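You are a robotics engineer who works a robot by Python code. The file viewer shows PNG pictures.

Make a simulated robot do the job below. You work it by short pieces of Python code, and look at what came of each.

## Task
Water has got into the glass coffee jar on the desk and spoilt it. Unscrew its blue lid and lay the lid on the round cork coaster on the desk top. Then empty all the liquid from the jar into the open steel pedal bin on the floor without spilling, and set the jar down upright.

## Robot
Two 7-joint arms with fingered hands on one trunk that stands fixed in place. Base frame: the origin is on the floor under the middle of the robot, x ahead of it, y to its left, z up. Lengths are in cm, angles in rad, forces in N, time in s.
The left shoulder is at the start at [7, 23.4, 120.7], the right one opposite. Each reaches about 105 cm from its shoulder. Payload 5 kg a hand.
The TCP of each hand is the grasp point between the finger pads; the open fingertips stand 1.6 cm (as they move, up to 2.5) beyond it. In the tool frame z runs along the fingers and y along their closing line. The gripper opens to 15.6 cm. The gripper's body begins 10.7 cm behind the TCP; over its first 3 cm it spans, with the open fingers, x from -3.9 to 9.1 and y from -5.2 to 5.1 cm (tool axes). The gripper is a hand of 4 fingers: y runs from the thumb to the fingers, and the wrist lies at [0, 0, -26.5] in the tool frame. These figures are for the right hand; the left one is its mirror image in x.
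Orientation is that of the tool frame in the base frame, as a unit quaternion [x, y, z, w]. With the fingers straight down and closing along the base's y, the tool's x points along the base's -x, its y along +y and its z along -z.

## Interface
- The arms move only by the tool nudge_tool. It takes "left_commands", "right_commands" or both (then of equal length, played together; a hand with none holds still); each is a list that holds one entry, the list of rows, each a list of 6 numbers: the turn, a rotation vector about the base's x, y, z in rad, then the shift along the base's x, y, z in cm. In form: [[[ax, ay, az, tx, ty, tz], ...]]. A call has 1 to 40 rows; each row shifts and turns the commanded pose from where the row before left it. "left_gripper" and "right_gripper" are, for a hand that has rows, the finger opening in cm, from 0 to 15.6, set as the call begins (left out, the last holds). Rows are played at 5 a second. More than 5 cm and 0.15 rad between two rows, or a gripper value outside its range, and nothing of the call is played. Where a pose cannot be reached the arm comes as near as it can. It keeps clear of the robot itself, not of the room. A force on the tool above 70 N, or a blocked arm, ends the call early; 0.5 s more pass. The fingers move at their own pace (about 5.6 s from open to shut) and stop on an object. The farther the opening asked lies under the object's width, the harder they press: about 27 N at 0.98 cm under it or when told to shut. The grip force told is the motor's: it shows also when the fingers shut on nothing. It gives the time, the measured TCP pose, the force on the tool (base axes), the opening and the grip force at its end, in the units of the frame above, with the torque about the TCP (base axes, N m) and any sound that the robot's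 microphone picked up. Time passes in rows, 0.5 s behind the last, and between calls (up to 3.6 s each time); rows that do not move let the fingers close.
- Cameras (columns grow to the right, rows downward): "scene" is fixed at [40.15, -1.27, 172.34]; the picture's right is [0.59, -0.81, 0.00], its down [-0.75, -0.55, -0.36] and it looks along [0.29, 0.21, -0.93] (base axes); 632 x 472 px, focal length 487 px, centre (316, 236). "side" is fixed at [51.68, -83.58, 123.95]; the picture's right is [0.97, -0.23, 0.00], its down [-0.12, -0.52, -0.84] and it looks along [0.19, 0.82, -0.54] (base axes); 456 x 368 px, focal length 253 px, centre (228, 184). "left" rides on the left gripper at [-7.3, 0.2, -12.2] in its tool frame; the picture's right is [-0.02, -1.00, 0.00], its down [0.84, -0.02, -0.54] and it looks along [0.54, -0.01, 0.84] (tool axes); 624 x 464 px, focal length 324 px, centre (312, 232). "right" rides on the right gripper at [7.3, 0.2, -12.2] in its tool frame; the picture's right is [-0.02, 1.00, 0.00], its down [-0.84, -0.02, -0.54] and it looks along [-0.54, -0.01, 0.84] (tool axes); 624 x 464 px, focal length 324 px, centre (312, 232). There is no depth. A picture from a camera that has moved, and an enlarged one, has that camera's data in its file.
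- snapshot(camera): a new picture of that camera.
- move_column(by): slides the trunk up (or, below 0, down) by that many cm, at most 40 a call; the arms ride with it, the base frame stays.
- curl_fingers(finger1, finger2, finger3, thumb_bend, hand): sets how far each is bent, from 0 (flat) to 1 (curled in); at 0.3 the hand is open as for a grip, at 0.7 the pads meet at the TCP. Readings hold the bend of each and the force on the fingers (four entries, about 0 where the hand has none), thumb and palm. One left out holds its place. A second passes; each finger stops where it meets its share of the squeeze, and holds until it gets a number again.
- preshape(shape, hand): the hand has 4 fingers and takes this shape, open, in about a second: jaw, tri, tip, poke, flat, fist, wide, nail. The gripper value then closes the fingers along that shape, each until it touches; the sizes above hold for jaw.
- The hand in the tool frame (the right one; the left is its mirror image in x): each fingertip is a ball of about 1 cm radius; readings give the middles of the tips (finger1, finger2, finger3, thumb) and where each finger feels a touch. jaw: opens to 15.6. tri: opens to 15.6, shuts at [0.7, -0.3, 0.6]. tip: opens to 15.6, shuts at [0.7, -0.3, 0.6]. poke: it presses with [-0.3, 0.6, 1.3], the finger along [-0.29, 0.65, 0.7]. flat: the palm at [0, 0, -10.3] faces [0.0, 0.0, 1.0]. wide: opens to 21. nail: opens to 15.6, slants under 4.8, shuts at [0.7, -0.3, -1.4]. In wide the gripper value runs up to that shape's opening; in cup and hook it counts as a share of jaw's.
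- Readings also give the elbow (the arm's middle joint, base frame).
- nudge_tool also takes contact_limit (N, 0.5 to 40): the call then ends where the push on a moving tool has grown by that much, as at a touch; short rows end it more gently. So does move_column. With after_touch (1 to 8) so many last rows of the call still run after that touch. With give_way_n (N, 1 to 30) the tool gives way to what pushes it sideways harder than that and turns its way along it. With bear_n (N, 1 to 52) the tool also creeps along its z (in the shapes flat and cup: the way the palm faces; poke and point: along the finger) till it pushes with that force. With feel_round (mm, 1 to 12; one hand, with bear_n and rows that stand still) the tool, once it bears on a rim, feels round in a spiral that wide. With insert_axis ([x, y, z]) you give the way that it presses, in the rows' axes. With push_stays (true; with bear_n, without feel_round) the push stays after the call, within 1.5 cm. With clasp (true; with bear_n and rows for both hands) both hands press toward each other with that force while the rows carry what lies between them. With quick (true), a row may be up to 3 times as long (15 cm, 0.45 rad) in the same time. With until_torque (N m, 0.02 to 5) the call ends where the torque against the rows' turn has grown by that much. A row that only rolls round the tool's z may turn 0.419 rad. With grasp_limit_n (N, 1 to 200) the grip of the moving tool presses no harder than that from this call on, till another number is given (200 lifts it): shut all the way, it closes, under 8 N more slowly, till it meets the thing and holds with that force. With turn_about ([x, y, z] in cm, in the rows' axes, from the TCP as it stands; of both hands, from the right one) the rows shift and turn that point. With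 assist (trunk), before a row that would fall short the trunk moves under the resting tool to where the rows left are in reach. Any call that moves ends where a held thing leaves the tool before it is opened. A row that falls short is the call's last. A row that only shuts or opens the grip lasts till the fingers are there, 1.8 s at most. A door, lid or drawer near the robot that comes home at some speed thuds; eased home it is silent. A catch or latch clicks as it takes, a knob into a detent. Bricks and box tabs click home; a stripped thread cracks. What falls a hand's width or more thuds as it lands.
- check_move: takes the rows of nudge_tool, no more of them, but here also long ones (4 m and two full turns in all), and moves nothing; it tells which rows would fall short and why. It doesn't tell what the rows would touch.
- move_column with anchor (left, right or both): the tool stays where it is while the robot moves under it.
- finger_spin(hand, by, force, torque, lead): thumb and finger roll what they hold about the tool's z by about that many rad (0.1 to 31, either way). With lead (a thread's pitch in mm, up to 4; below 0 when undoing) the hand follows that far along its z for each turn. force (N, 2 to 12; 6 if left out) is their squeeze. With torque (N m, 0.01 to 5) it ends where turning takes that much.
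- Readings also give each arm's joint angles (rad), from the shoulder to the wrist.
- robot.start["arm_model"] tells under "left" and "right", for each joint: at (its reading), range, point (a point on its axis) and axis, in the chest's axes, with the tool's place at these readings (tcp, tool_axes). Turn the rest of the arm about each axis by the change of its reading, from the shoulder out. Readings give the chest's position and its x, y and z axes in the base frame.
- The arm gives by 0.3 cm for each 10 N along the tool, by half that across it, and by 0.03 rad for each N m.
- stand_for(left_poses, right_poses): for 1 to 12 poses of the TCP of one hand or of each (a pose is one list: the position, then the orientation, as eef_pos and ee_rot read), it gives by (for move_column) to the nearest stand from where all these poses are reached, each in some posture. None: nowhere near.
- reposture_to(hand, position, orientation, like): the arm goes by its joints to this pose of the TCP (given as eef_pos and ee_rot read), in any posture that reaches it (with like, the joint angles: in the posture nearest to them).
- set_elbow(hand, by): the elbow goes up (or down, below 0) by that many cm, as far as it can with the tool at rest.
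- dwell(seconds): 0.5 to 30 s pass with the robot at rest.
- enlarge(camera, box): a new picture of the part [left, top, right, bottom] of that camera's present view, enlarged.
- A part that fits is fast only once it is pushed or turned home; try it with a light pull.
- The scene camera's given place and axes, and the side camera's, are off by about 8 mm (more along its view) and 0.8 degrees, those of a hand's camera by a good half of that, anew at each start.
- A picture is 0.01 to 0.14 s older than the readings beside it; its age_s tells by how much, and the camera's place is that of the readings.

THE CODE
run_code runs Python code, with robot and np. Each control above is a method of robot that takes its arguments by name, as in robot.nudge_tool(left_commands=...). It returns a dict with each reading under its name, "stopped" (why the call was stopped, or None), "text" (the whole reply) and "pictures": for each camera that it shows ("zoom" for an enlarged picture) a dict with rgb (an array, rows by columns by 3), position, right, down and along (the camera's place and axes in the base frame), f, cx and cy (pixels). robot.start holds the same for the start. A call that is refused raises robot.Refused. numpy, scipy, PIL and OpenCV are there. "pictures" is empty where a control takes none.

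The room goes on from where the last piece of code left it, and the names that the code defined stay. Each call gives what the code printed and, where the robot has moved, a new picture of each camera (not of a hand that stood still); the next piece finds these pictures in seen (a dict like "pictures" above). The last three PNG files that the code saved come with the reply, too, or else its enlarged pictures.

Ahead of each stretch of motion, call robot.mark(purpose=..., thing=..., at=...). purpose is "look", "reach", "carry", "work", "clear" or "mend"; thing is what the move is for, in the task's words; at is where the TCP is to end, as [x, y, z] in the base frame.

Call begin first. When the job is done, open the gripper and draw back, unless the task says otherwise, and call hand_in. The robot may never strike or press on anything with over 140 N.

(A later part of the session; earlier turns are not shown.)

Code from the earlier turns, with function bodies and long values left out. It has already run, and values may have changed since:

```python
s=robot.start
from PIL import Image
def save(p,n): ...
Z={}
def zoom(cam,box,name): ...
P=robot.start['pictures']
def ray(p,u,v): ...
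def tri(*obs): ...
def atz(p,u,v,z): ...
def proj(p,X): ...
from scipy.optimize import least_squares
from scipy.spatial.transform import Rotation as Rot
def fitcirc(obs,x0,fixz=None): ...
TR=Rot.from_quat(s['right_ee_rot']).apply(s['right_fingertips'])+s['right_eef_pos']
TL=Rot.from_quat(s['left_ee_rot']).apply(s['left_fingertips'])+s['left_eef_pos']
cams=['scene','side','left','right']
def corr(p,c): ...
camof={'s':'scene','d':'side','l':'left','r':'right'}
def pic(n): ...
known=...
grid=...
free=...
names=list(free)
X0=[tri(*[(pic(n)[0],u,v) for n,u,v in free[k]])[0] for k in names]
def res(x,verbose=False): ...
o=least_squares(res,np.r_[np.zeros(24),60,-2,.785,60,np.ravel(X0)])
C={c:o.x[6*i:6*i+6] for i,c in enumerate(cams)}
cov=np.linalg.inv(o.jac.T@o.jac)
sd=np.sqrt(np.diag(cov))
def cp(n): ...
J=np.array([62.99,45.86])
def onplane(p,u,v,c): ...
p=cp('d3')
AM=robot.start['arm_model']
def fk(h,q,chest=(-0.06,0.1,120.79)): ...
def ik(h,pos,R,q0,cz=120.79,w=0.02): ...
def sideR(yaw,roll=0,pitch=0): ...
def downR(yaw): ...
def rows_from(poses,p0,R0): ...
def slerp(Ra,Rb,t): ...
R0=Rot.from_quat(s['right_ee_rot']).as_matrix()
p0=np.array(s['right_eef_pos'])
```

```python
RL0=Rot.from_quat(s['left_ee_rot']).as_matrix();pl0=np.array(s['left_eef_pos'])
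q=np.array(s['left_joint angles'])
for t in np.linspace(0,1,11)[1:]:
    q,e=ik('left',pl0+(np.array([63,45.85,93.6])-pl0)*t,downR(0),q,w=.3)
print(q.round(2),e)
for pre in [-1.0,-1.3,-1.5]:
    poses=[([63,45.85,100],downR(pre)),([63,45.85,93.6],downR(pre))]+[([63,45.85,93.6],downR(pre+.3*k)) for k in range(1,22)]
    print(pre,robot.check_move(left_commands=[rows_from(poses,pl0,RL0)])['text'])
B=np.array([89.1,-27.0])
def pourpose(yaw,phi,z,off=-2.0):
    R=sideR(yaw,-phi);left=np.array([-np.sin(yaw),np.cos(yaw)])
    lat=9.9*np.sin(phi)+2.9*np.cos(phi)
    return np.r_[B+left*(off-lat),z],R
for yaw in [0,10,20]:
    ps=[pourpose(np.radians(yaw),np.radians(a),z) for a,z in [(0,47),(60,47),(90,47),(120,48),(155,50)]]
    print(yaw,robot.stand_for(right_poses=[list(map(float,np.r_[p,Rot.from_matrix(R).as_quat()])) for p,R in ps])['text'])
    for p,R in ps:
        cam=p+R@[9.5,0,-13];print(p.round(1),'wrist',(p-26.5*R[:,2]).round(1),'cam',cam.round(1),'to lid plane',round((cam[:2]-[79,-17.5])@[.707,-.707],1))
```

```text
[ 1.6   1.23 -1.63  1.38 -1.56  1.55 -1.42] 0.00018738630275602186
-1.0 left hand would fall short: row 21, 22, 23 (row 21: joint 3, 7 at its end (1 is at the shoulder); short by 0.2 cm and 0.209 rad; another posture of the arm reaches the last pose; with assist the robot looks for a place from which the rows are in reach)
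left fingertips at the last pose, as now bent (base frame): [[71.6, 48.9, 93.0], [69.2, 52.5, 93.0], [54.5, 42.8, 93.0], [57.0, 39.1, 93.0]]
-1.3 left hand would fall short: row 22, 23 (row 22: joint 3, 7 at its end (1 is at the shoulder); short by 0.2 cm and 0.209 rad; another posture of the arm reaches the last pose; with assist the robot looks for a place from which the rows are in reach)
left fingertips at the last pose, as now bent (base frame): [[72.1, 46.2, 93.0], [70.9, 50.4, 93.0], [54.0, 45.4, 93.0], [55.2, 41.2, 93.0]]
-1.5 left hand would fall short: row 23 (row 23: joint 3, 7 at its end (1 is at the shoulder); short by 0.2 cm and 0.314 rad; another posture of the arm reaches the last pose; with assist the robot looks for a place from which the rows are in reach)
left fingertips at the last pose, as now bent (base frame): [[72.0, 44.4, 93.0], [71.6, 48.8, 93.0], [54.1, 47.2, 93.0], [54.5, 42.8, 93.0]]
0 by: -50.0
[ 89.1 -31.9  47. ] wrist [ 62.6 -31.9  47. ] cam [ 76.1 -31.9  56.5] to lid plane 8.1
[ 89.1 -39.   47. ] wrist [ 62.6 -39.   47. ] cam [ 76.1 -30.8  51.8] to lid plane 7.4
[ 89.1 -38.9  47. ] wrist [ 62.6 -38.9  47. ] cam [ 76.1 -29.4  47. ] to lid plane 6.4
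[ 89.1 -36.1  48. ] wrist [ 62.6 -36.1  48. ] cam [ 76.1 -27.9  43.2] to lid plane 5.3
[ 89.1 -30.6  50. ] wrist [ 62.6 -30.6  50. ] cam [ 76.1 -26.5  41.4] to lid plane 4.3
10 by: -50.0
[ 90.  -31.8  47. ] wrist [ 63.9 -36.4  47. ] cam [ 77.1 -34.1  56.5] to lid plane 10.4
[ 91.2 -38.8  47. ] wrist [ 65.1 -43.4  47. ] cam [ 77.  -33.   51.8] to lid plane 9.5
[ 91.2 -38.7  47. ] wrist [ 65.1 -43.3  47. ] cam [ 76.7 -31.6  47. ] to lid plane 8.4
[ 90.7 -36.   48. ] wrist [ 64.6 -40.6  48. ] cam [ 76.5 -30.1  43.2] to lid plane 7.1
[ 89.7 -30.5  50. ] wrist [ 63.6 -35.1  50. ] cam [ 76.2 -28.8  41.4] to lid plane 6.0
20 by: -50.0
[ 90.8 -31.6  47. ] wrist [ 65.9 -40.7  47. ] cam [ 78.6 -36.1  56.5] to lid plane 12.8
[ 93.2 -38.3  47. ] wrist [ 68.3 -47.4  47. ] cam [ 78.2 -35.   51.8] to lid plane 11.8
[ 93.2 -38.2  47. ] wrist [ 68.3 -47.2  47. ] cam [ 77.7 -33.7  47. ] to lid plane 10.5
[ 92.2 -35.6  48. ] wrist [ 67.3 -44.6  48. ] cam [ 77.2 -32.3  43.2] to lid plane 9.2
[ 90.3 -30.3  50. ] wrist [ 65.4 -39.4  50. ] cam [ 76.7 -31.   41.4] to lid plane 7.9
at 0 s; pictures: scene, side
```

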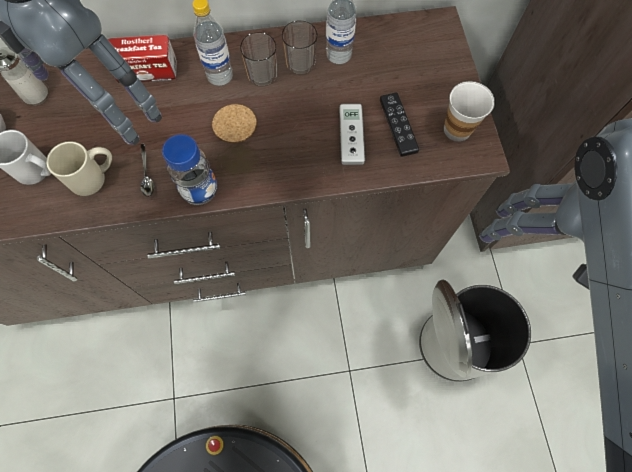

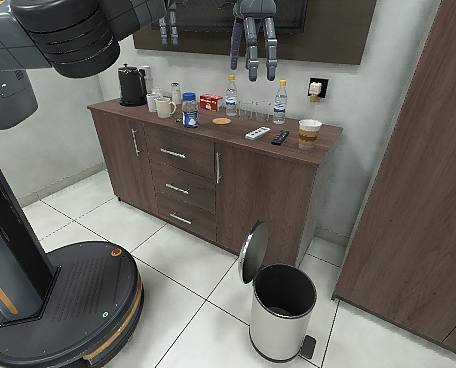

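```python
CMD={'left':(pl0.copy(),RL0.copy()),'right':(p0.copy(),R0.copy())}
def prof(n,ramp=0.25):
    t=(np.arange(n)+.5)/n;v=np.minimum(1,np.minimum(t,1-t)/ramp);return np.cumsum(v)/v.sum()
def bez(pts,t):
    pts=[np.array(p,float) for p in pts]
    while len(pts)>1: pts=[a+(b-a)*t for a,b in zip(pts,pts[1:])]
    return pts[0]
def path(h,via,R,n,ramp=0.25):
    p,Ra=CMD[h];R=Ra if R is None else R
    return [(bez([p]+list(via),t),slerp(Ra,R,t)) for t in prof(n,ramp)]
def mk(**poses):
    kw={h+'_commands':[rows_from(ps,*CMD[h])] for h,ps in poses.items() if ps is not None}
    return kw
def lim(kw):
    for k,v in kw.items():
        a=np.array(v[0]);print(k,len(a),'max rot',np.linalg.norm(a[:,:3],axis=1).max().round(3),'max shift',np.linalg.norm(a[:,3:],axis=1).max().round(2))
def show(r,hands=('left','right')):
    print('t',r.get('time_s'),'stopped',r['stopped'],'chest',r.get('chest position'))
    for h in hands:
        print(h,{k[len(h)+1:]:v for k,v in r.items() if k.startswith(h+'_')})
    for k in r:
        if not k.startswith(('left_','right_')) and k not in('text','pictures','stopped','time_s','chest position','chest axes','trunk travel left (down, up)'): print(k,r[k])
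def go(left=None,right=None,**extra):
    global last
    kw=mk(left=left,right=right);r=robot.nudge_tool(**kw,**extra);last=r
    for h,ps in(('left',left),('right',right)):
        if ps is not None:
            CMD[h]=(np.array(ps[-1][0],float),ps[-1][1]) if not r['stopped'] else (np.array(r[h+'_eef_pos']),Rot.from_quat(r[h+'_ee_rot']).as_matrix())
    show(r);return r
Rg=sideR(np.radians(50));pg=np.array([63,45.85,84.2]);pre=pg-Rg[:,2]*9
pr=path('right',[[58,0,96],pre-Rg[:,2]*10,pre],Rg,26)
pl=path('left',[[63,45.85,110],[63,45.85,100]],downR(-1.4),26)
kw=mk(left=pl,right=pr);lim(kw);c=robot.check_move(**kw)['text'];print(c)
if 'every row is in reach' in c:
    robot.mark(purpose='reach',thing='glass coffee jar and its blue lid',at=list(map(float,pre)))
    r=go(pl,pr,left_gripper=9.5,right_gripper=12)
```

```text
left_commands 26 max rot 0.072 max shift 0.98
right_commands 26 max rot 0.13 max shift 4.36
every row is in reach
left fingertips at the last pose, as now bent (base frame): [[72.1, 45.1, 99.4], [71.3, 49.4, 99.4], [54.0, 46.5, 99.4], [54.7, 42.1, 99.4]]
right fingertips at the last pose, as now bent (base frame): [[64.3, 33.8, 86.4], [64.3, 33.8, 82.0], [51.0, 45.0, 81.9], [51.0, 45.0, 86.3]]
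t 7.3 stopped None chest [-0.06, 0.12, 120.77]
left {'eef_pos': [63.11, 45.83, 100.04], 'ee_rot': [0.644, 0.765, 0.0, -0.002], 'wrist_force': [0.8, -0.5, 0.1], 'wrist_torque': [-0.01, 0.0, 0.03], 'grip_width': 9.5, 'grasp_force': 0.0, 'shape': 'jaw', 'bend': [0.46, 0.46, 0.46, 0.46], 'finger forces': [0.0, 0.0, 0.1, 0.1, 0.0, 0.0], 'fingertips': [[-2.17, 5.71, 0.66], [2.18, 5.68, 0.61], [2.15, -5.73, 0.62], [-2.21, -5.69, 0.69]], 'joint angles': [1.646, 1.22, -1.534, 1.363, -1.571, 1.682, -2.827], 'elbow': [22.07, 55.25, 122.01]}
right {'eef_pos': [57.27, 39.07, 83.98], 'ee_rot': [0.641, 0.299, 0.641, -0.298], 'wrist_force': [0.3, 0.3, 0.2], 'wrist_torque': [-0.01, -0.02, -0.01], 'grip_width': 11.53, 'grasp_force': 0.2, 'shape': 'jaw', 'bend': [0.4, 0.4, 0.4, 0.41], 'finger forces': [0.0, 0.0, 0.0, 0.0, 0.0, 0.0], 'fingertips': [[2.22, 6.89, 0.57], [-2.18, 6.92, 0.53], [-2.12, -6.91, 0.58], [2.28, -6.96, 0.57]], 'joint angles': [1.054, -0.002, -1.813, 1.478, 2.363, 0.777, 0.367], 'elbow': [37.32, -20.24, 103.02]}
left joints allow a turn about the tool's z of [0.175, -5.76]
right joints allow a turn about the tool's z of [4.014, -3.84]
at 7 s; pictures: scene, right, left, side
```

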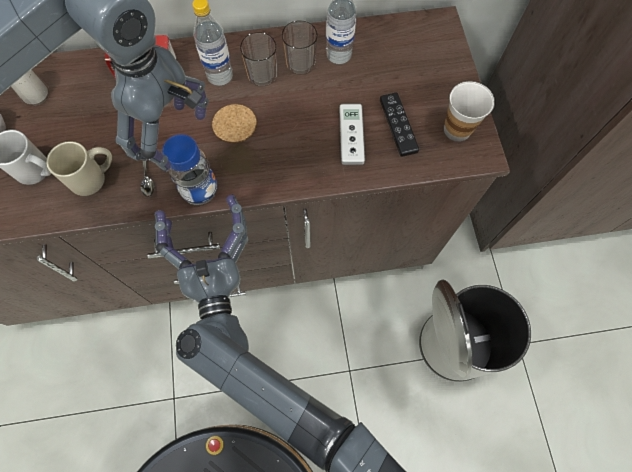

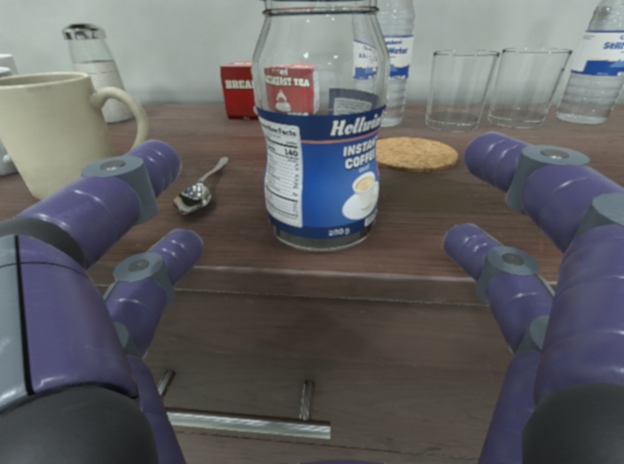

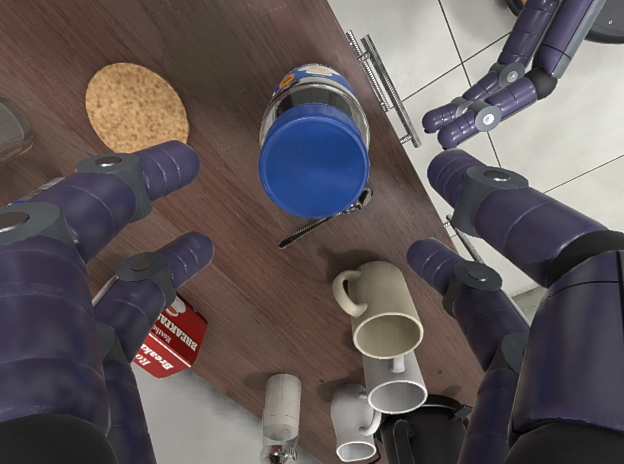

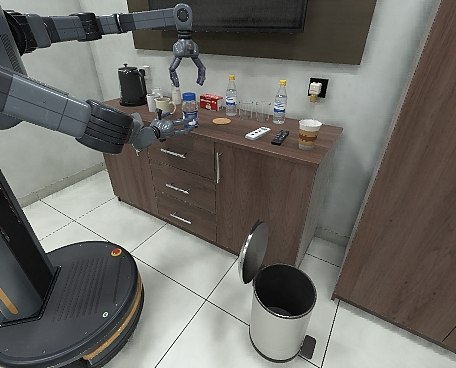

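```python
from PIL import ImageDraw
def hcorr(p,h):
    # carry the start calibration with the camera
    A0=np.c_[P[h]['right'],P[h]['down'],P[h]['along']];A=np.c_[p['right'],p['down'],p['along']];M=A@A0.T
    return corr(p,np.r_[M@C[h][:3],M@C[h][3:]])
def circ(c,z,r): a=np.linspace(0,2*np.pi,60);return np.c_[c[0]+r*np.cos(a),c[1]+r*np.sin(a),np.full(60,z)]
def over(p,curves,name):
    im=Image.fromarray(p['rgb'].astype('uint8'));d=ImageDraw.Draw(im)
    for cv in curves:
        for u,v in proj(p,cv): d.ellipse([u-1,v-1,u+1,v+1],fill=(255,255,0))
    im.save(name)
a=zoom('left',[220,55,420,235],'l8');b=zoom('right',[170,0,500,260],'r8')
prf=[(94.47,3.2),(91.9,3.25),(89,4.02),(84,3.7),(78.3,4.0)]
over(hcorr(a,'left'),[circ(J,z,r) for z,r in prf[:2]],'l8.png')
over(hcorr(b,'right'),[circ(J,z,r) for z,r in prf[1:]]+[circ([80.2,50.2],78.4,5.04)],'r8.png')
over(hcorr(seen['left'],'left'),[circ([80.2,50.2],78.4,5.04)],'l9.png')
```

```text
l8 {'position': array([ 64.61,  38.66, 112.14]), 'right': array([-0.9812, -0.193 ,  0.0014]), 'down': array([-0.1607,  0.821 ,  0.5479]), 'along': array([-0.1069,  0.5373, -0.8366]), 'f': 836.5, 'cx': 291.4, 'cy': 456.3, 'age_s': 0.092} (464, 624, 3)
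r8 {'position': array([49.51, 29.63, 91.32]), 'right': array([ 0.7639, -0.645 , -0.0218]), 'down': array([-0.3663, -0.4055, -0.8375]), 'along': array([ 0.5314,  0.6476, -0.546 ]), 'f': 579.1, 'cx': 271.0, 'cy': 414.0, 'age_s': 0.116} (464, 624, 3)
at 7 s; pictures: l8.png, r8.png, l9.png
```

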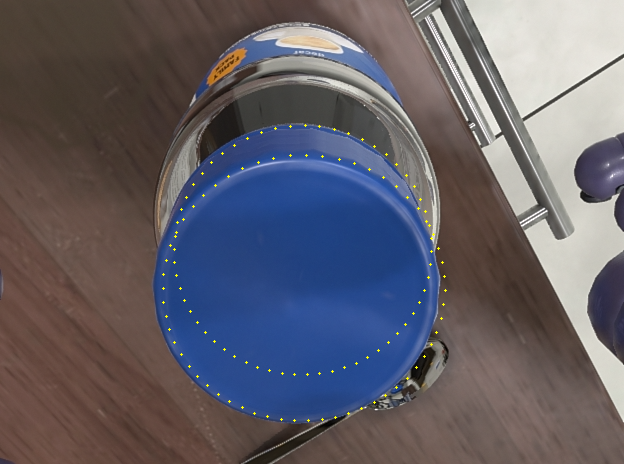

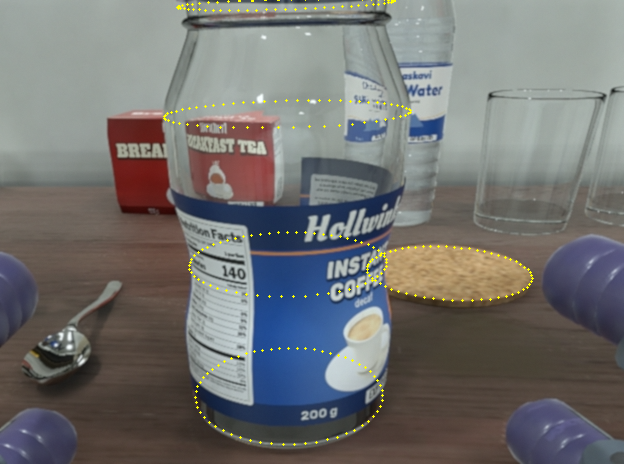

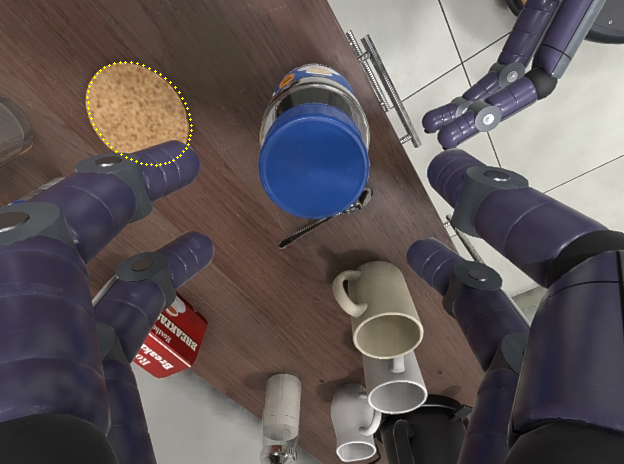

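```python
J=np.array([63.1,45.87])
pg=np.r_[J,84.2]-Rg[:,2]*0.35
pr=path('right',[pg],None,8,.4);pl=path('left',[np.r_[J,93.75]],None,8,.4)
kw=mk(left=pl,right=pr);lim(kw);c=robot.check_move(**kw)['text'];print(c)
def hold(h,n): return [CMD[h]]*n
if 'every row is in reach' in c:
    robot.mark(purpose='reach',thing='glass coffee jar',at=list(map(float,pg)))
    r=go(pl,pr,left_gripper=8.0,right_gripper=10.5)
    if not r['stopped']:
        r=go(None,hold('right',4),right_gripper=0)
```

```text
left_commands 8 max rot 0.0 max shift 1.3
right_commands 8 max rot 0.0 max shift 1.81
every row is in reach
left fingertips at the last pose, as now bent (base frame): [[69.1, 44.6, 93.2], [68.4, 48.9, 93.2], [57.2, 47.0, 93.2], [57.9, 42.7, 93.1]]
right fingertips at the last pose, as now bent (base frame): [[68.6, 41.7, 86.3], [68.6, 41.7, 81.9], [58.1, 50.5, 81.9], [58.1, 50.5, 86.3]]
t 9.4 stopped None chest [-0.07, 0.11, 120.78]
left {'eef_pos': [63.21, 45.79, 93.63], 'ee_rot': [0.644, 0.765, 0.0, -0.002], 'wrist_force': [-0.7, 0.3, -0.8], 'wrist_torque': [-0.03, -0.01, -0.02], 'grip_width': 7.99, 'grasp_force': 0.0, 'shape': 'jaw', 'bend': [0.5, 0.5, 0.5, 0.5], 'finger forces': [0.0, 0.1, 0.0, 0.0, 0.0, 0.1], 'fingertips': [[-2.16, 4.91, 0.59], [2.18, 4.87, 0.65], [2.26, -4.83, 0.56], [-2.14, -4.96, 0.67]], 'joint angles': [1.59, 1.225, -1.607, 1.372, -1.564, 1.557, -2.824], 'elbow': [22.19, 55.21, 120.74]}
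right {'eef_pos': [62.97, 45.81, 84.07], 'ee_rot': [0.641, 0.298, 0.641, -0.298], 'wrist_force': [-0.3, -0.3, -0.2], 'wrist_torque': [0.03, -0.04, 0.01], 'grip_width': 10.41, 'grasp_force': 0.0, 'shape': 'jaw', 'bend': [0.43, 0.43, 0.43, 0.43], 'finger forces': [0.0, 0.1, 0.0, 0.0, 0.0, 0.0], 'fingertips': [[2.17, 6.23, 0.6], [-2.2, 6.22, 0.64], [-2.19, -6.18, 0.65], [2.16, -6.16, 0.57]], 'joint angles': [1.033, -0.236, -1.765, 1.091, 2.292, 0.627, 0.48], 'elbow': [35.31, -11.85, 102.92]}
left joints allow a turn about the tool's z of [0.175, -5.76]
right joints allow a turn about the tool's z of [1.745, -1.396]
t 11.9 stopped None chest [-0.04, 0.13, 120.78]
left {'eef_pos': [63.24, 45.8, 93.62], 'ee_rot': [0.644, 0.765, 0.0, -0.002], 'wrist_force': [0.8, -0.2, -0.1], 'mean force': [-0.17, -0.03, -0.03], 'wrist_torque': [0.03, 0.0, 0.04], 'grip_width': 7.99, 'grasp_force': 0.0, 'shape': 'jaw', 'bend': [0.5, 0.5, 0.5, 0.5], 'finger forces': [0.0, 0.1, 0.0, 0.1, 0.1, 0.0], 'fingertips': [[-2.16, 4.91, 0.59], [2.18, 4.87, 0.65], [2.26, -4.83, 0.56], [-2.14, -4.96, 0.67]], 'joint angles': [1.59, 1.225, -1.607, 1.372, -1.564, 1.557, -2.824], 'elbow': [22.19, 55.21, 120.74]}
right {'eef_pos': [62.99, 45.82, 84.19], 'ee_rot': [0.641, 0.299, 0.642, -0.297], 'wrist_force': [1.4, 0.7, 0.5], 'mean force': [0.45, 0.15, -0.07], 'wrist_torque': [0.03, -0.03, -0.01], 'grip_width': 6.92, 'grasp_force': 26.8, 'shape': 'jaw', 'bend': [0.52, 0.52, 0.52, 0.52], 'finger forces': [24.1, 23.4, 22.9, 0.1, 23.8, 0.0], 'fingertips': [[2.19, 4.41, 0.56], [-2.22, 4.51, 0.63], [-2.22, -4.34, 0.61], [2.22, -4.27, 0.65]], 'touch': [[2.35, 3.81, 0.66], [-2.32, 3.84, 0.63], [-2.31, -3.81, 0.58], [2.37, -3.71, 0.59]], 'joint angles': [1.031, -0.239, -1.765, 1.086, 2.288, 0.627, 0.483], 'elbow': [35.48,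 -11.8, 102.96]}
right joints allow a turn about the tool's z of [1.745, -1.396]
at 12 s; pictures: scene, right, left, side
```

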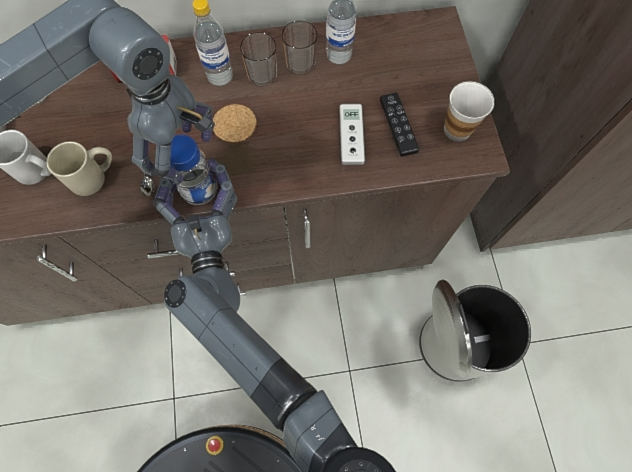

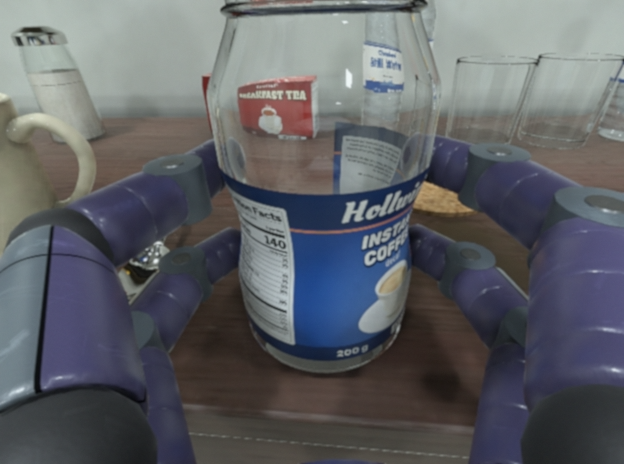

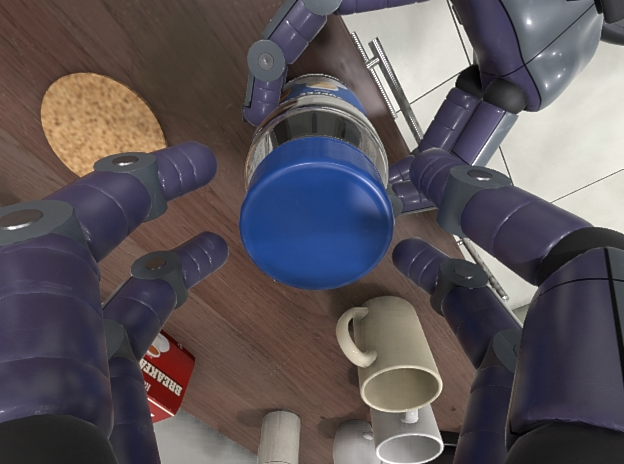

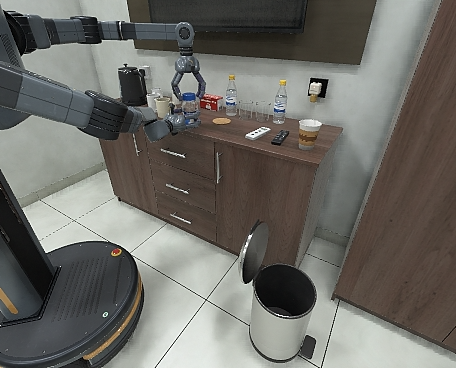

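```python
zoom('side',[160,70,220,130],'d10')
a=zoom('left',[200,110,440,310],'l10')
over(hcorr(a,'left'),[circ([63.24,45.8],z,r) for z,r in prf[:2]],'l10.png')
```

```text
d10 {'position': array([ 51.68, -83.58, 123.95]), 'right': array([ 0.973 , -0.2307,  0.    ]), 'down': array([-0.1237, -0.5217, -0.8441]), 'along': array([ 0.1947,  0.8214, -0.5361]), 'f': 1553.8, 'cx': 461.1, 'cy': 699.2, 'age_s': 0.101} (368, 456, 3)
l10 {'position': array([ 64.67,  38.6 , 105.76]), 'right': array([-0.9808, -0.1946,  0.0027]), 'down': array([-0.1614,  0.8211,  0.5475]), 'along': array([-0.1088,  0.5365, -0.8369]), 'f': 752.8, 'cx': 293.4, 'cy': 283.0, 'age_s': 0.118} (464, 624, 3)
at 12 s; pictures: d10.png, l10.png
```

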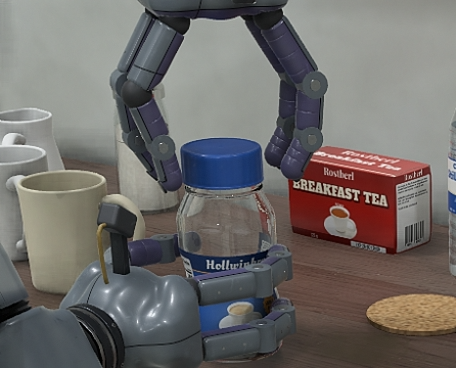

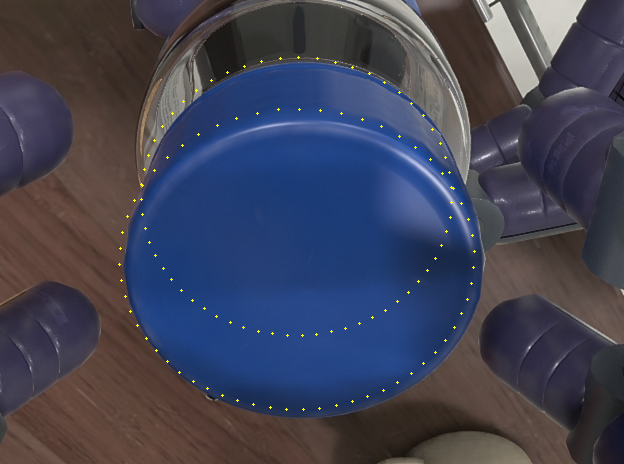

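```python
tl=CMD['left'][0]+[-0.1,0.1,0]
robot.mark(purpose='reach',thing='blue lid',at=list(map(float,tl)))
r=go([(tl,CMD['left'][1])]*4,None,left_gripper=0)
print(r['text'][-600:])
if not r['stopped'] and 4<r['left_grip_width']<6 and r['left_grasp_force']>20:
    robot.mark(purpose='work',thing='blue lid',at=list(map(float,tl+[0,0,.3])))
    ang=np.cumsum([.04,.08,.12,.15,.2,.2,.2,.12,.06])
    r=go([(tl+[0,0,.3*a/6.283],downR(-1.4+a)) for a in ang],None)
    yawL=-1.4+ang[-1]
```

```text
t 13.2 stopped None chest [-0.07, 0.12, 120.78]
left {'eef_pos': [63.05, 45.93, 93.76], 'ee_rot': [0.644, 0.765, 0.0, -0.002], 'wrist_force': [-1.1, -0.7, 0.7], 'mean force': [-0.75, -0.05, 0.13], 'wrist_torque': [-0.01, 0.04, -0.07], 'grip_width': 4.88, 'grasp_force': 0.1, 'shape': 'jaw', 'bend': [0.57, 0.57, 0.57, 0.58], 'finger forces': [0.9, 0.0, 0.0, 0.0, 2.3, 0.0], 'fingertips': [[-2.18, 3.64, 0.75], [2.21, 3.45, 0.53], [2.21, -3.56, 0.66], [-2.22, -3.61, 0.57]], 'touch': [[-1.76, 2.83, 0.7], None, None, [-1.8, -2.83, 0.72]], 'joint angles': [1.59, 1.23, -1.607, 1.375, -1.564, 1.559, -2.827], 'elbow': [21.85, 55.32, 121.07]}
right {'eef_pos': [62.99, 45.82, 84.19], 'ee_rot': [0.641, 0.299, 0.641, -0.298], 'wrist_force': [2.4, 0.6, -0.1], 'mean force': [1.3, 0.87, 0.07], 'wrist_torque': [0.03, -0.01, 0.02], 'grip_width': 6.92, 'grasp_force': 27.1, 'shape': 'jaw', 'bend': [0.52, 0.52, 0.52, 0.52], 'finger forces': [24.2, 23.4, 22.9, 0.0, 23.8, 0.0], 'fingertips': [[2.19, 4.41, 0.56], [-2.22, 4.51, 0.63], [-2.22, -4.34, 0.61], [2.22, -4.27, 0.65]], 'touch': [[2.29, 3.84, 0.54], [-2.31, 3.88, 0.61], [-2.35, -3.84, 0.64], [2.36, -3.75, 0.66]], 'joint angles': [1.031, -0.239, -1.765, 1.086, 2.288, 0.627, 0.483], 'elbow': [35.48, -11.8, 102.96]}
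left joints allow a turn about the tool's z of [0.175, -5.76]
 0.52, 0.52]
right_finger forces: [24.2, 23.4, 22.9, 0.0, 23.8, 0.0]
right_fingertips: [[2.19, 4.41, 0.56], [-2.22, 4.51, 0.63], [-2.22, -4.34, 0.61], [2.22, -4.27, 0.65]]
right_touch: [[2.29, 3.84, 0.54], [-2.31, 3.88, 0.61], [-2.35, -3.84, 0.64], [2.36, -3.75, 0.66]]
right_joint angles: [1.031, -0.239, -1.765, 1.086, 2.288, 0.627, 0.483]
right_elbow: [35.48, -11.8, 102.96]
left joints allow a turn about the tool's z of: [0.175, -5.76]
trunk travel left (down, up): [-59.3, 34.7]
chest position: [-0.07, 0.12, 120.78]
chest axes: [[1.0, 0.0, -0.0001], [0.0, 1.0, -0.0004], [0.0001, 0.0004, 1.0]]
at 13 s; pictures: scene, right, left, side
```

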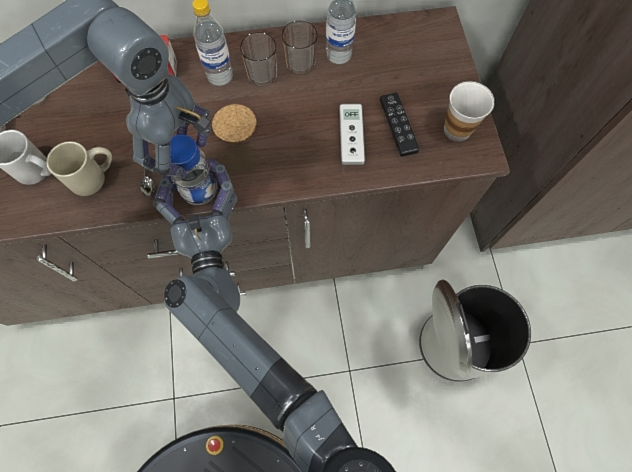

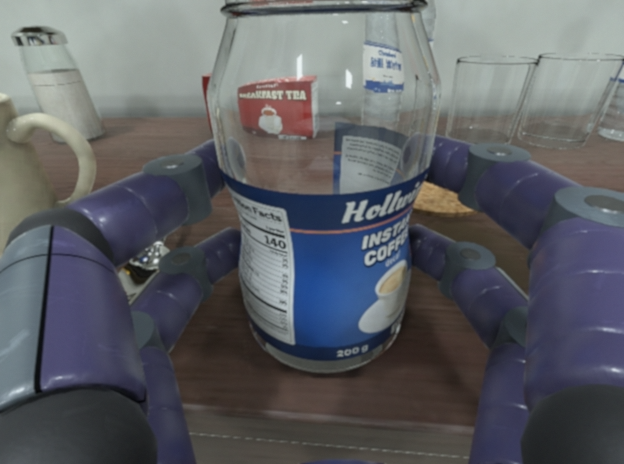

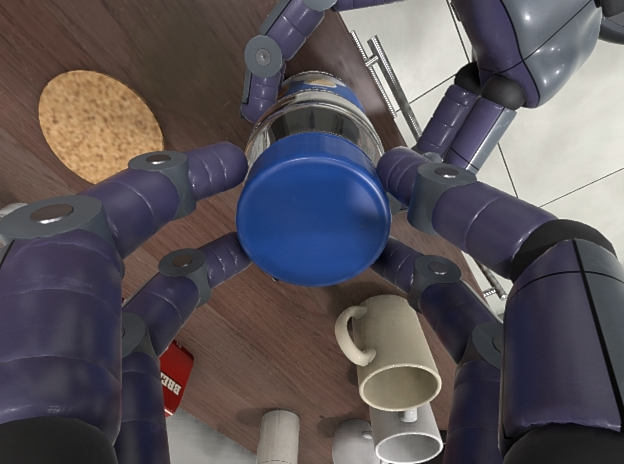

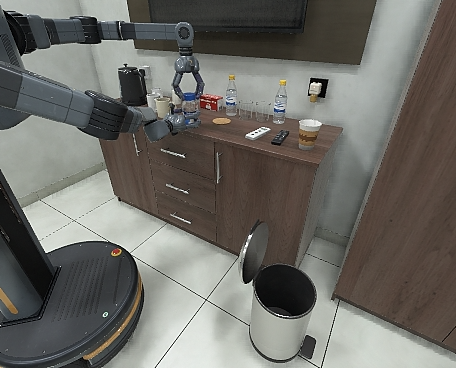

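```python
r=go(hold('left',2),None,left_gripper=0)
if not r['stopped'] and 4<r['left_grip_width']<6 and r['left_grasp_force']>20:
    robot.mark(purpose='work',thing='blue lid',at=list(map(float,tl+[0,0,.3])))
    ang=np.cumsum([.04,.08,.12,.14,.14,.14,.14,.14,.08])
    r=go([(tl+[0,0,.3*a/6.283],downR(-1.4+a)) for a in ang],None)
    yawL=-1.4+ang[-1]
```

```text
t 14.6 stopped None chest [-0.02, 0.15, 120.77]
left {'eef_pos': [63.09, 46.04, 93.68], 'ee_rot': [0.645, 0.764, 0.0, -0.002], 'wrist_force': [0.1, 0.4, -2.7], 'mean force': [-0.67, -0.13, -0.22], 'wrist_torque': [-0.08, -0.01, -0.06], 'grip_width': 4.78, 'grasp_force': 27.1, 'shape': 'jaw', 'bend': [0.59, 0.6, 0.59, 0.57], 'finger forces': [24.6, 24.3, 21.9, 0.1, 22.1, 0.0], 'fingertips': [[-2.12, 3.16, 0.65], [2.16, 2.87, 0.69], [2.19, -3.04, 0.65], [-2.25, -3.26, 0.53]], 'touch': [[-1.76, 2.88, 0.61], [1.91, 2.43, 0.62], [1.8, -2.59, 0.62], [-1.84, -2.85, 0.52]], 'joint angles': [1.59, 1.23, -1.606, 1.377, -1.564, 1.557, -2.827], 'elbow': [21.85, 55.32, 121.07]}
right {'eef_pos': [62.96, 45.81, 84.19], 'ee_rot': [0.64, 0.3, 0.64, -0.3], 'wrist_force': [0.0, -1.1, 0.5], 'mean force': [1.13, 0.06, 0.5], 'wrist_torque': [0.08, 0.02, 0.08], 'grip_width': 6.92, 'grasp_force': 26.8, 'shape': 'jaw', 'bend': [0.52, 0.52, 0.52, 0.52], 'finger forces': [24.5, 23.6, 23.2, 0.1, 24.0, 0.0], 'fingertips': [[2.19, 4.41, 0.56], [-2.22, 4.51, 0.63], [-2.22, -4.34, 0.61], [2.22, -4.27, 0.65]], 'touch': [[2.27, 3.82, 0.58], [-2.32, 3.94, 0.53], [-2.34, -3.79, 0.63], [2.27, -3.67, 0.53]], 'joint angles': [1.033, -0.236, -1.765, 1.089, 2.286, 0.625, 0.485], 'elbow': [35.51, -11.85, 102.79]}
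left joints allow a turn about the tool's z of [0.175, -5.76]
t 16.7 stopped None chest [0.07, 0.04, 120.63]
left {'eef_pos': [63.05, 46.0, 93.84], 'ee_rot': [0.19, 0.982, -0.002, -0.001], 'wrist_force': [-1.7, -1.0, -4.8], 'wrist_torque': [0.02, 0.11, -0.02], 'grip_width': 4.8, 'grasp_force': 26.5, 'shape': 'jaw', 'bend': [0.59, 0.6, 0.59, 0.57], 'finger forces': [24.8, 24.5, 23.1, 0.0, 21.7, 0.1], 'fingertips': [[-2.12, 3.16, 0.65], [2.16, 2.87, 0.69], [2.19, -3.04, 0.65], [-2.25, -3.26, 0.53]], 'touch': [[-1.84, 2.79, 0.6], [1.92, 2.37, 0.6], [1.83, -2.58, 0.58], [-1.93, -2.71, 0.5]], 'joint angles': [1.557, 1.234, -1.564, 1.377, -1.571, 1.566, -1.812], 'elbow': [21.51, 55.43, 120.35]}
right {'eef_pos': [63.03, 45.83, 84.2], 'ee_rot': [0.642, 0.298, 0.64, -0.299], 'wrist_force': [1.8, 0.0, 2.7], 'wrist_torque': [0.01, 0.15, 0.08], 'grip_width': 6.93, 'grasp_force': 27.2, 'shape': 'jaw', 'bend': [0.52, 0.52, 0.53, 0.52], 'finger forces': [25.8, 24.9, 24.3, 0.0, 24.4, 0.1], 'fingertips': [[2.18, 4.48, 0.65], [-2.22, 4.51, 0.63], [-2.22, -4.34, 0.61], [2.22, -4.27, 0.65]], 'touch': [[2.35, 3.9, 0.59], [-2.28, 3.9, 0.66], [-2.32, -3.77, 0.67], [2.26, -3.69, 0.64]], 'joint angles': [1.033, -0.237, -1.763, 1.089, 2.29, 0.623, 0.483], 'elbow': [35.46, -12.14, 103.37]}
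left joints allow a turn about the tool's z of [1.047, -4.712]
at 17 s; pictures: scene, right, left, side
```

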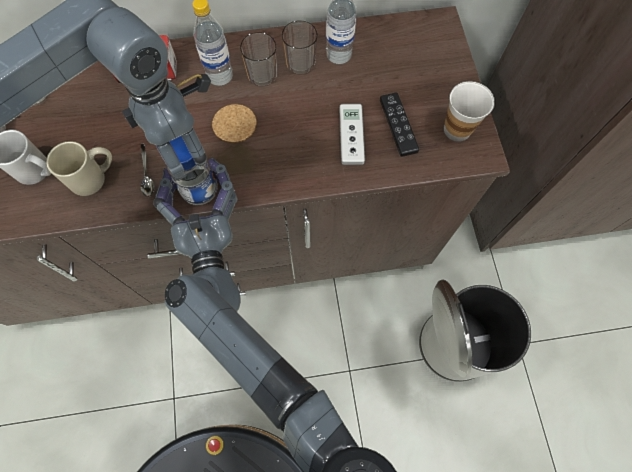

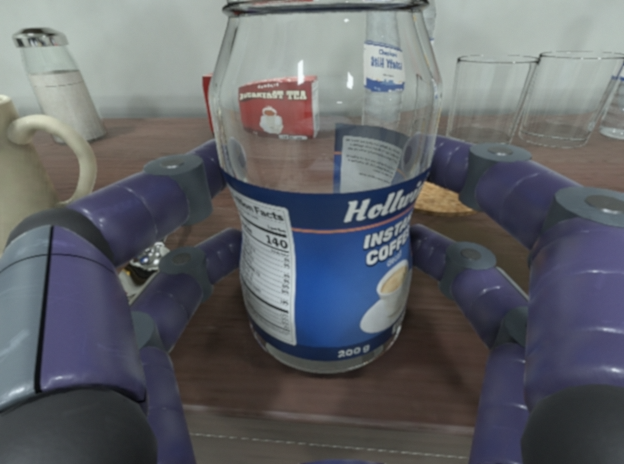

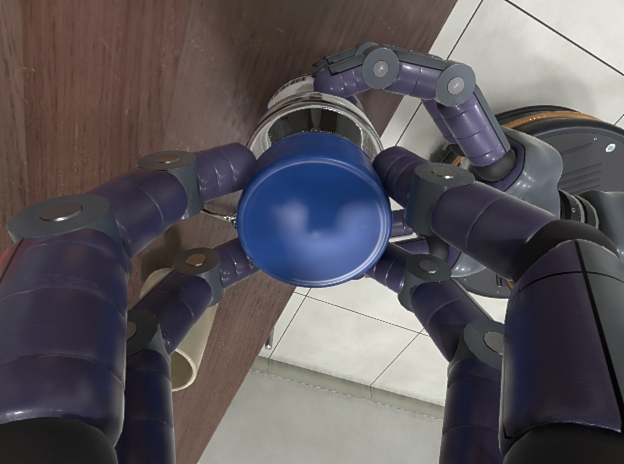

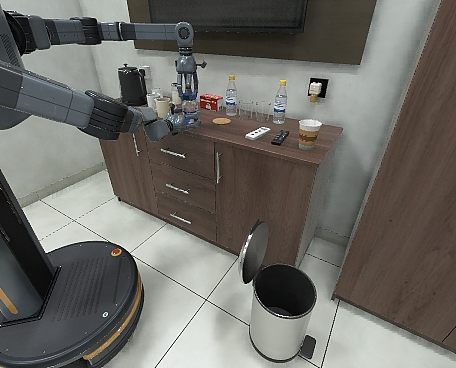

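```python
ang=1.02+4.6*prof(18,.2)
pl=[(tl+[0,0,.3*a/6.283],downR(-1.4+a)) for a in ang]
kw=mk(left=pl);lim(kw);c=robot.check_move(**kw)['text'];print(c)
if 'every row is in reach' in c:
    r=go(pl,None);yawL=-1.4+ang[-1]
    zoom('side',[165,78,215,122],'d11')
```

```text
left_commands 18 max rot 0.318 max shift 0.02
every row is in reach
left fingertips at the last pose, as now bent (base frame): [[64.8, 42.4, 93.5], [66.6, 46.5, 93.5], [61.4, 49.3, 93.5], [59.1, 45.4, 93.6]]
t 21.5 stopped None chest [-0.0, -0.07, 120.8]
left {'eef_pos': [63.08, 45.88, 94.09], 'ee_rot': [0.858, 0.514, 0.001, -0.001], 'wrist_force': [2.5, -0.4, 0.4], 'wrist_torque': [0.03, 0.01, 0.01], 'grip_width': 4.79, 'grasp_force': 27.4, 'shape': 'jaw', 'bend': [0.59, 0.6, 0.59, 0.57], 'finger forces': [25.6, 26.7, 24.4, 0.0, 24.1, 0.0], 'fingertips': [[-2.12, 3.16, 0.65], [2.2, 2.9, 0.55], [2.19, -3.04, 0.65], [-2.25, -3.26, 0.53]], 'touch': [[-1.68, 2.81, 0.63], [1.91, 2.35, 0.49], [1.78, -2.65, 0.55], [-1.91, -2.79, 0.5]], 'joint angles': [1.58, 1.234, -1.588, 1.381, -1.569, 1.562, 2.798], 'elbow': [21.68, 55.57, 120.96]}
right {'eef_pos': [62.9, 45.87, 84.13], 'ee_rot': [0.64, 0.301, 0.641, -0.298], 'wrist_force': [-2.0, 0.3, 1.1], 'wrist_torque': [0.02, -0.03, 0.0], 'grip_width': 6.91, 'grasp_force': 27.1, 'shape': 'jaw', 'bend': [0.52, 0.52, 0.52, 0.52], 'finger forces': [24.7, 24.0, 24.0, 0.0, 26.2, 0.0], 'fingertips': [[2.19, 4.42, 0.57], [-2.22, 4.51, 0.63], [-2.22, -4.34, 0.61], [2.22, -4.27, 0.65]], 'touch': [[2.33, 3.75, 0.58], [-2.34, 3.89, 0.58], [-2.27, -3.72, 0.6], [2.25, -3.75, 0.67]], 'joint angles': [1.035, -0.241, -1.773, 1.084, 2.286, 0.632, 0.49], 'elbow': [35.26, -12.23, 103.36]}
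left joints allow a turn about the tool's z of [5.76, -0.175]
d11 {'position': array([ 51.68, -83.58, 123.95]), 'right': array([ 0.973 , -0.2307,  0.    ]), 'down': array([-0.1237, -0.5217, -0.8441]), 'along': array([ 0.1947,  0.8214, -0.5361]), 'f': 2118.9, 'cx': 545.8, 'cy': 886.5, 'age_s': 0.101} (368, 456, 3)
at 22 s; pictures: scene, right, left, side, d11.png
```

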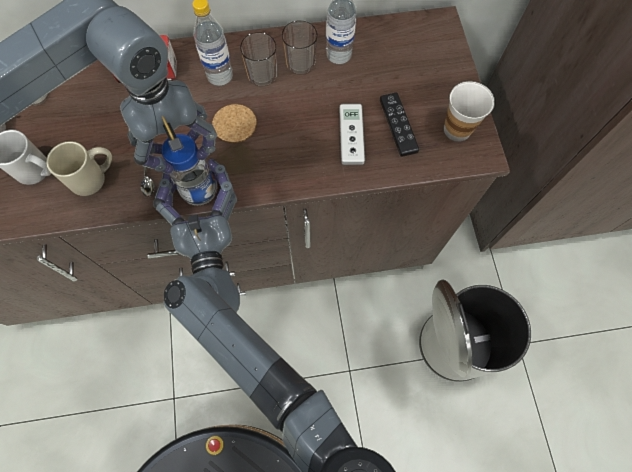

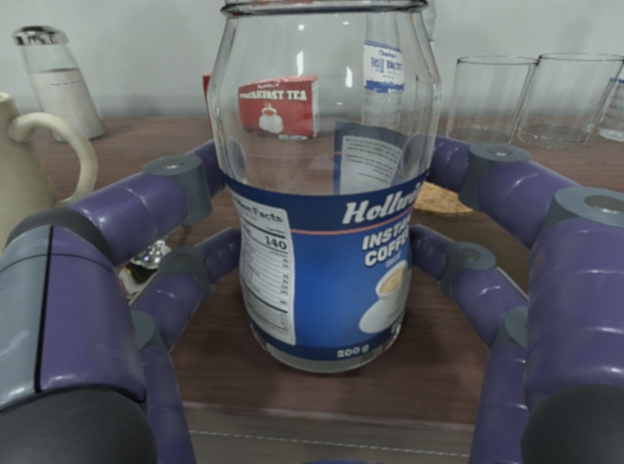

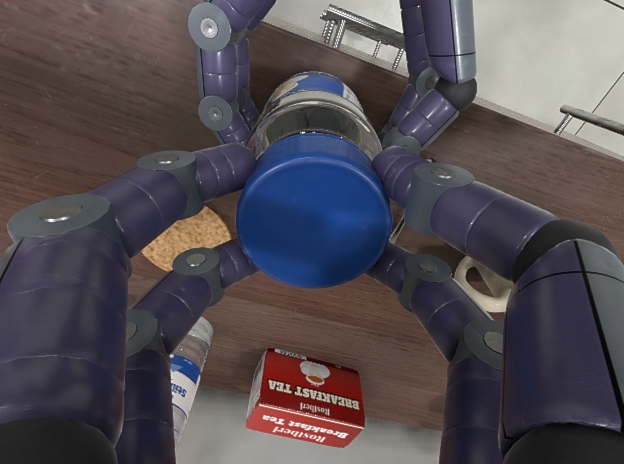

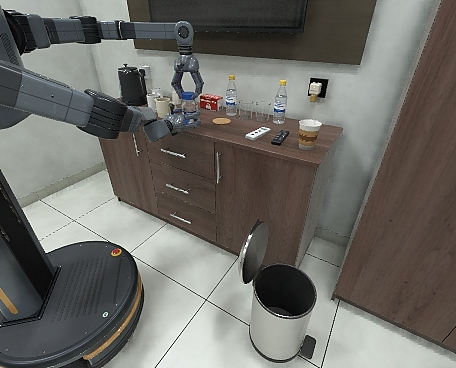

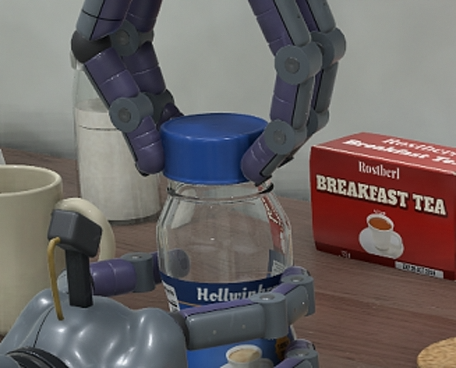

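```python
p,R=CMD['left']
robot.mark(purpose='work',thing='blue lid',at=list(map(float,p+[0,0,3.4])))
pl=[(p+[0,0,d],R) for d in np.cumsum([.12,.12,.15,.15,.2,.25,.4,.5,.5,.5,.5])]
r=go(pl,None,contact_limit=6)
zoom('side',[165,72,215,116],'d12')
```

```text
t 24.2 stopped None chest [-0.01, -0.07, 120.8]
left {'eef_pos': [63.03, 45.74, 97.48], 'ee_rot': [0.858, 0.514, 0.001, -0.001], 'wrist_force': [-0.8, -1.1, 1.0], 'wrist_torque': [-0.04, -0.01, 0.02], 'grip_width': 4.79, 'grasp_force': 26.9, 'shape': 'jaw', 'bend': [0.59, 0.6, 0.59, 0.57], 'finger forces': [25.1, 25.9, 24.4, 0.0, 24.7, 0.1], 'fingertips': [[-2.12, 3.16, 0.65], [2.2, 2.9, 0.65], [2.19, -3.04, 0.65], [-2.25, -3.26, 0.53]], 'touch': [[-1.72, 2.75, 0.59], [1.89, 2.38, 0.58], [1.8, -2.62, 0.62], [-1.9, -2.79, 0.54]], 'joint angles': [1.614, 1.23, -1.559, 1.381, -1.569, 1.627, 2.8], 'elbow': [21.75, 55.43, 121.26]}
right {'eef_pos': [62.93, 45.86, 84.12], 'ee_rot': [0.641, 0.299, 0.641, -0.298], 'wrist_force': [0.2, 0.9, 0.5], 'wrist_torque': [0.02, 0.02, -0.05], 'grip_width': 6.91, 'grasp_force': 27.1, 'shape': 'jaw', 'bend': [0.52, 0.52, 0.52, 0.52], 'finger forces': [25.1, 24.3, 23.8, 0.0, 25.6, 0.1], 'fingertips': [[2.19, 4.42, 0.57], [-2.22, 4.51, 0.63], [-2.22, -4.34, 0.61], [2.22, -4.27, 0.65]], 'touch': [[2.29, 3.8, 0.55], [-2.32, 3.91, 0.54], [-2.32, -3.81, 0.54], [2.32, -3.7, 0.59]], 'joint angles': [1.035, -0.241, -1.773, 1.082, 2.288, 0.63, 0.49], 'elbow': [35.26, -12.23, 103.36]}
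left joints allow a turn about the tool's z of [5.76, -0.175]
d12 {'position': array([ 51.68, -83.58, 123.95]), 'right': array([ 0.973 , -0.2307,  0.    ]), 'down': array([-0.1237, -0.5217, -0.8441]), 'along': array([ 0.1947,  0.8214, -0.5361]), 'f': 2118.9, 'cx': 545.8, 'cy': 936.7, 'age_s': 0.111} (368, 456, 3)
at 24 s; pictures: scene, right, left, side, d12.png
```

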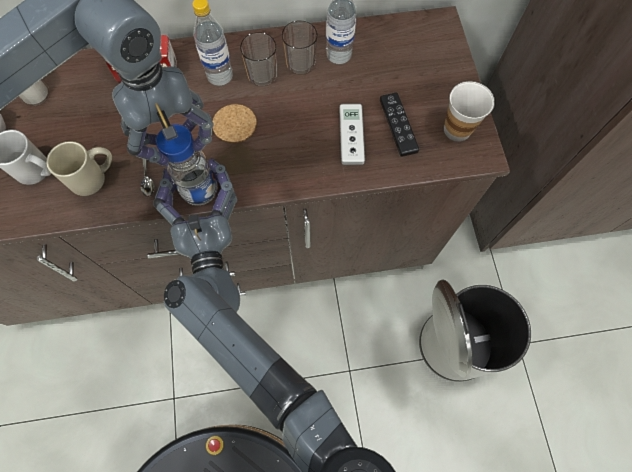

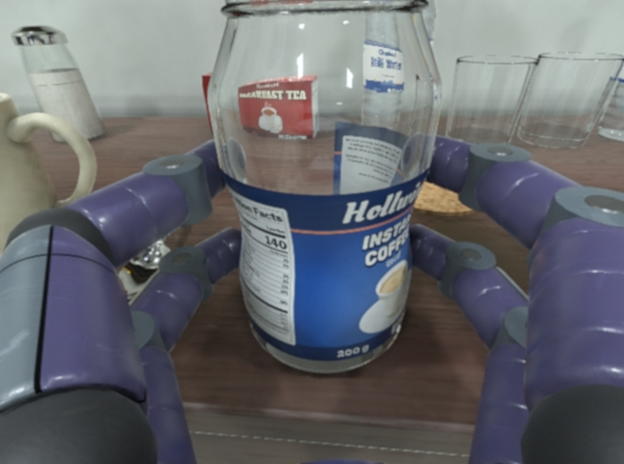

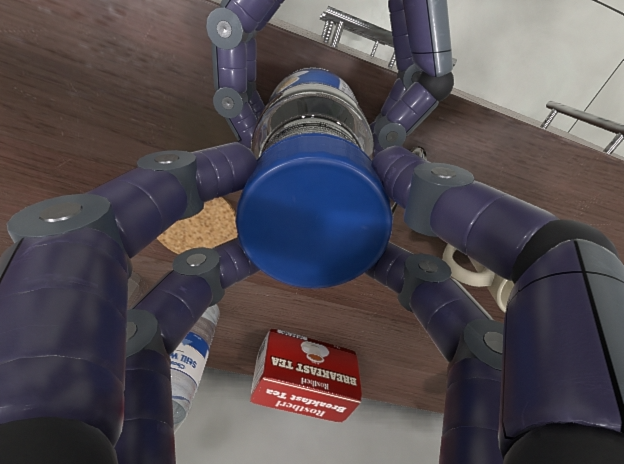

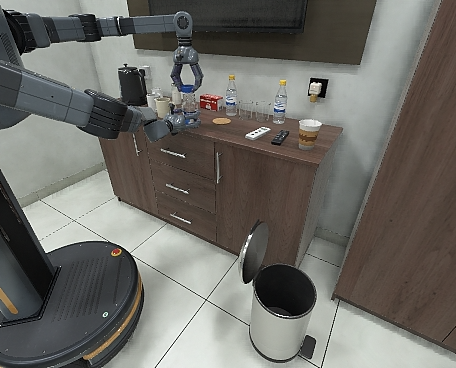

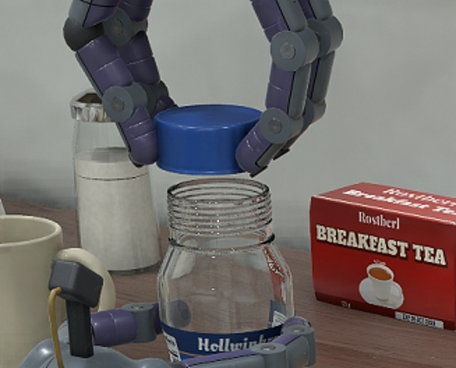

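```python
K=np.array([80.25,50.2])
pl=path('left',[[70,47.6,100],np.r_[K,100],np.r_[K,95],np.r_[K,81.3]],None,14,.35)
for p,_ in pl: print(p.round(1),np.hypot(*(p[:2]-J)).round(1))
kw=mk(left=pl);lim(kw);c=robot.check_move(**kw)['text'];print(c)
if 'every row is in reach' in c:
    robot.mark(purpose='carry',thing='blue lid',at=[80.25,50.2,80.2])
    r=go(pl,None)
    if not r['stopped']:
        p,R=CMD['left']
        r=go([(p-[0,0,d],R) for d in np.cumsum([.3,.25,.2,.15,.15,.15,.15,.15,.15,.15])],None,contact_limit=3)
    zoom('side',[190,85,250,135],'d13');zoom('scene',[190,70,290,155],'s13')
```

```text
[63.3 46.  97.5] 0.3
[64.3 46.3 97.8] 1.3
[66.  46.7 98.3] 3.0
[68.4 47.3 98.7] 5.4
[71.3 48.  98.9] 8.5
[74.2 48.7 98.5] 11.5
[76.6 49.3 97.4] 13.9
[78.4 49.7 95.6] 15.7
[79.5 50.  92.9] 16.9
[80.  50.1 89.5] 17.5
[80.2 50.2 86.3] 17.6
[80.2 50.2 83.7] 17.7
[80.2 50.2 81.9] 17.7
[80.2 50.2 81.3] 17.7
left_commands 14 max rot 0.0 max shift 3.39
left hand would fall short: row 11, 13 (row 11: joint 4 at its end (1 is at the shoulder); short by 2.2 cm and 0.0 rad; the last pose is in reach with the trunk moved by -5.0 cm; with assist the robot looks for a place from which the rows are in reach)
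left fingertips at the last pose, as now bent (base frame): [[82.1, 46.7, 80.8], [83.9, 50.7, 80.8], [78.6, 53.5, 80.8], [76.3, 49.7, 80.9]]
at 24 s; pictures: scene, side
```

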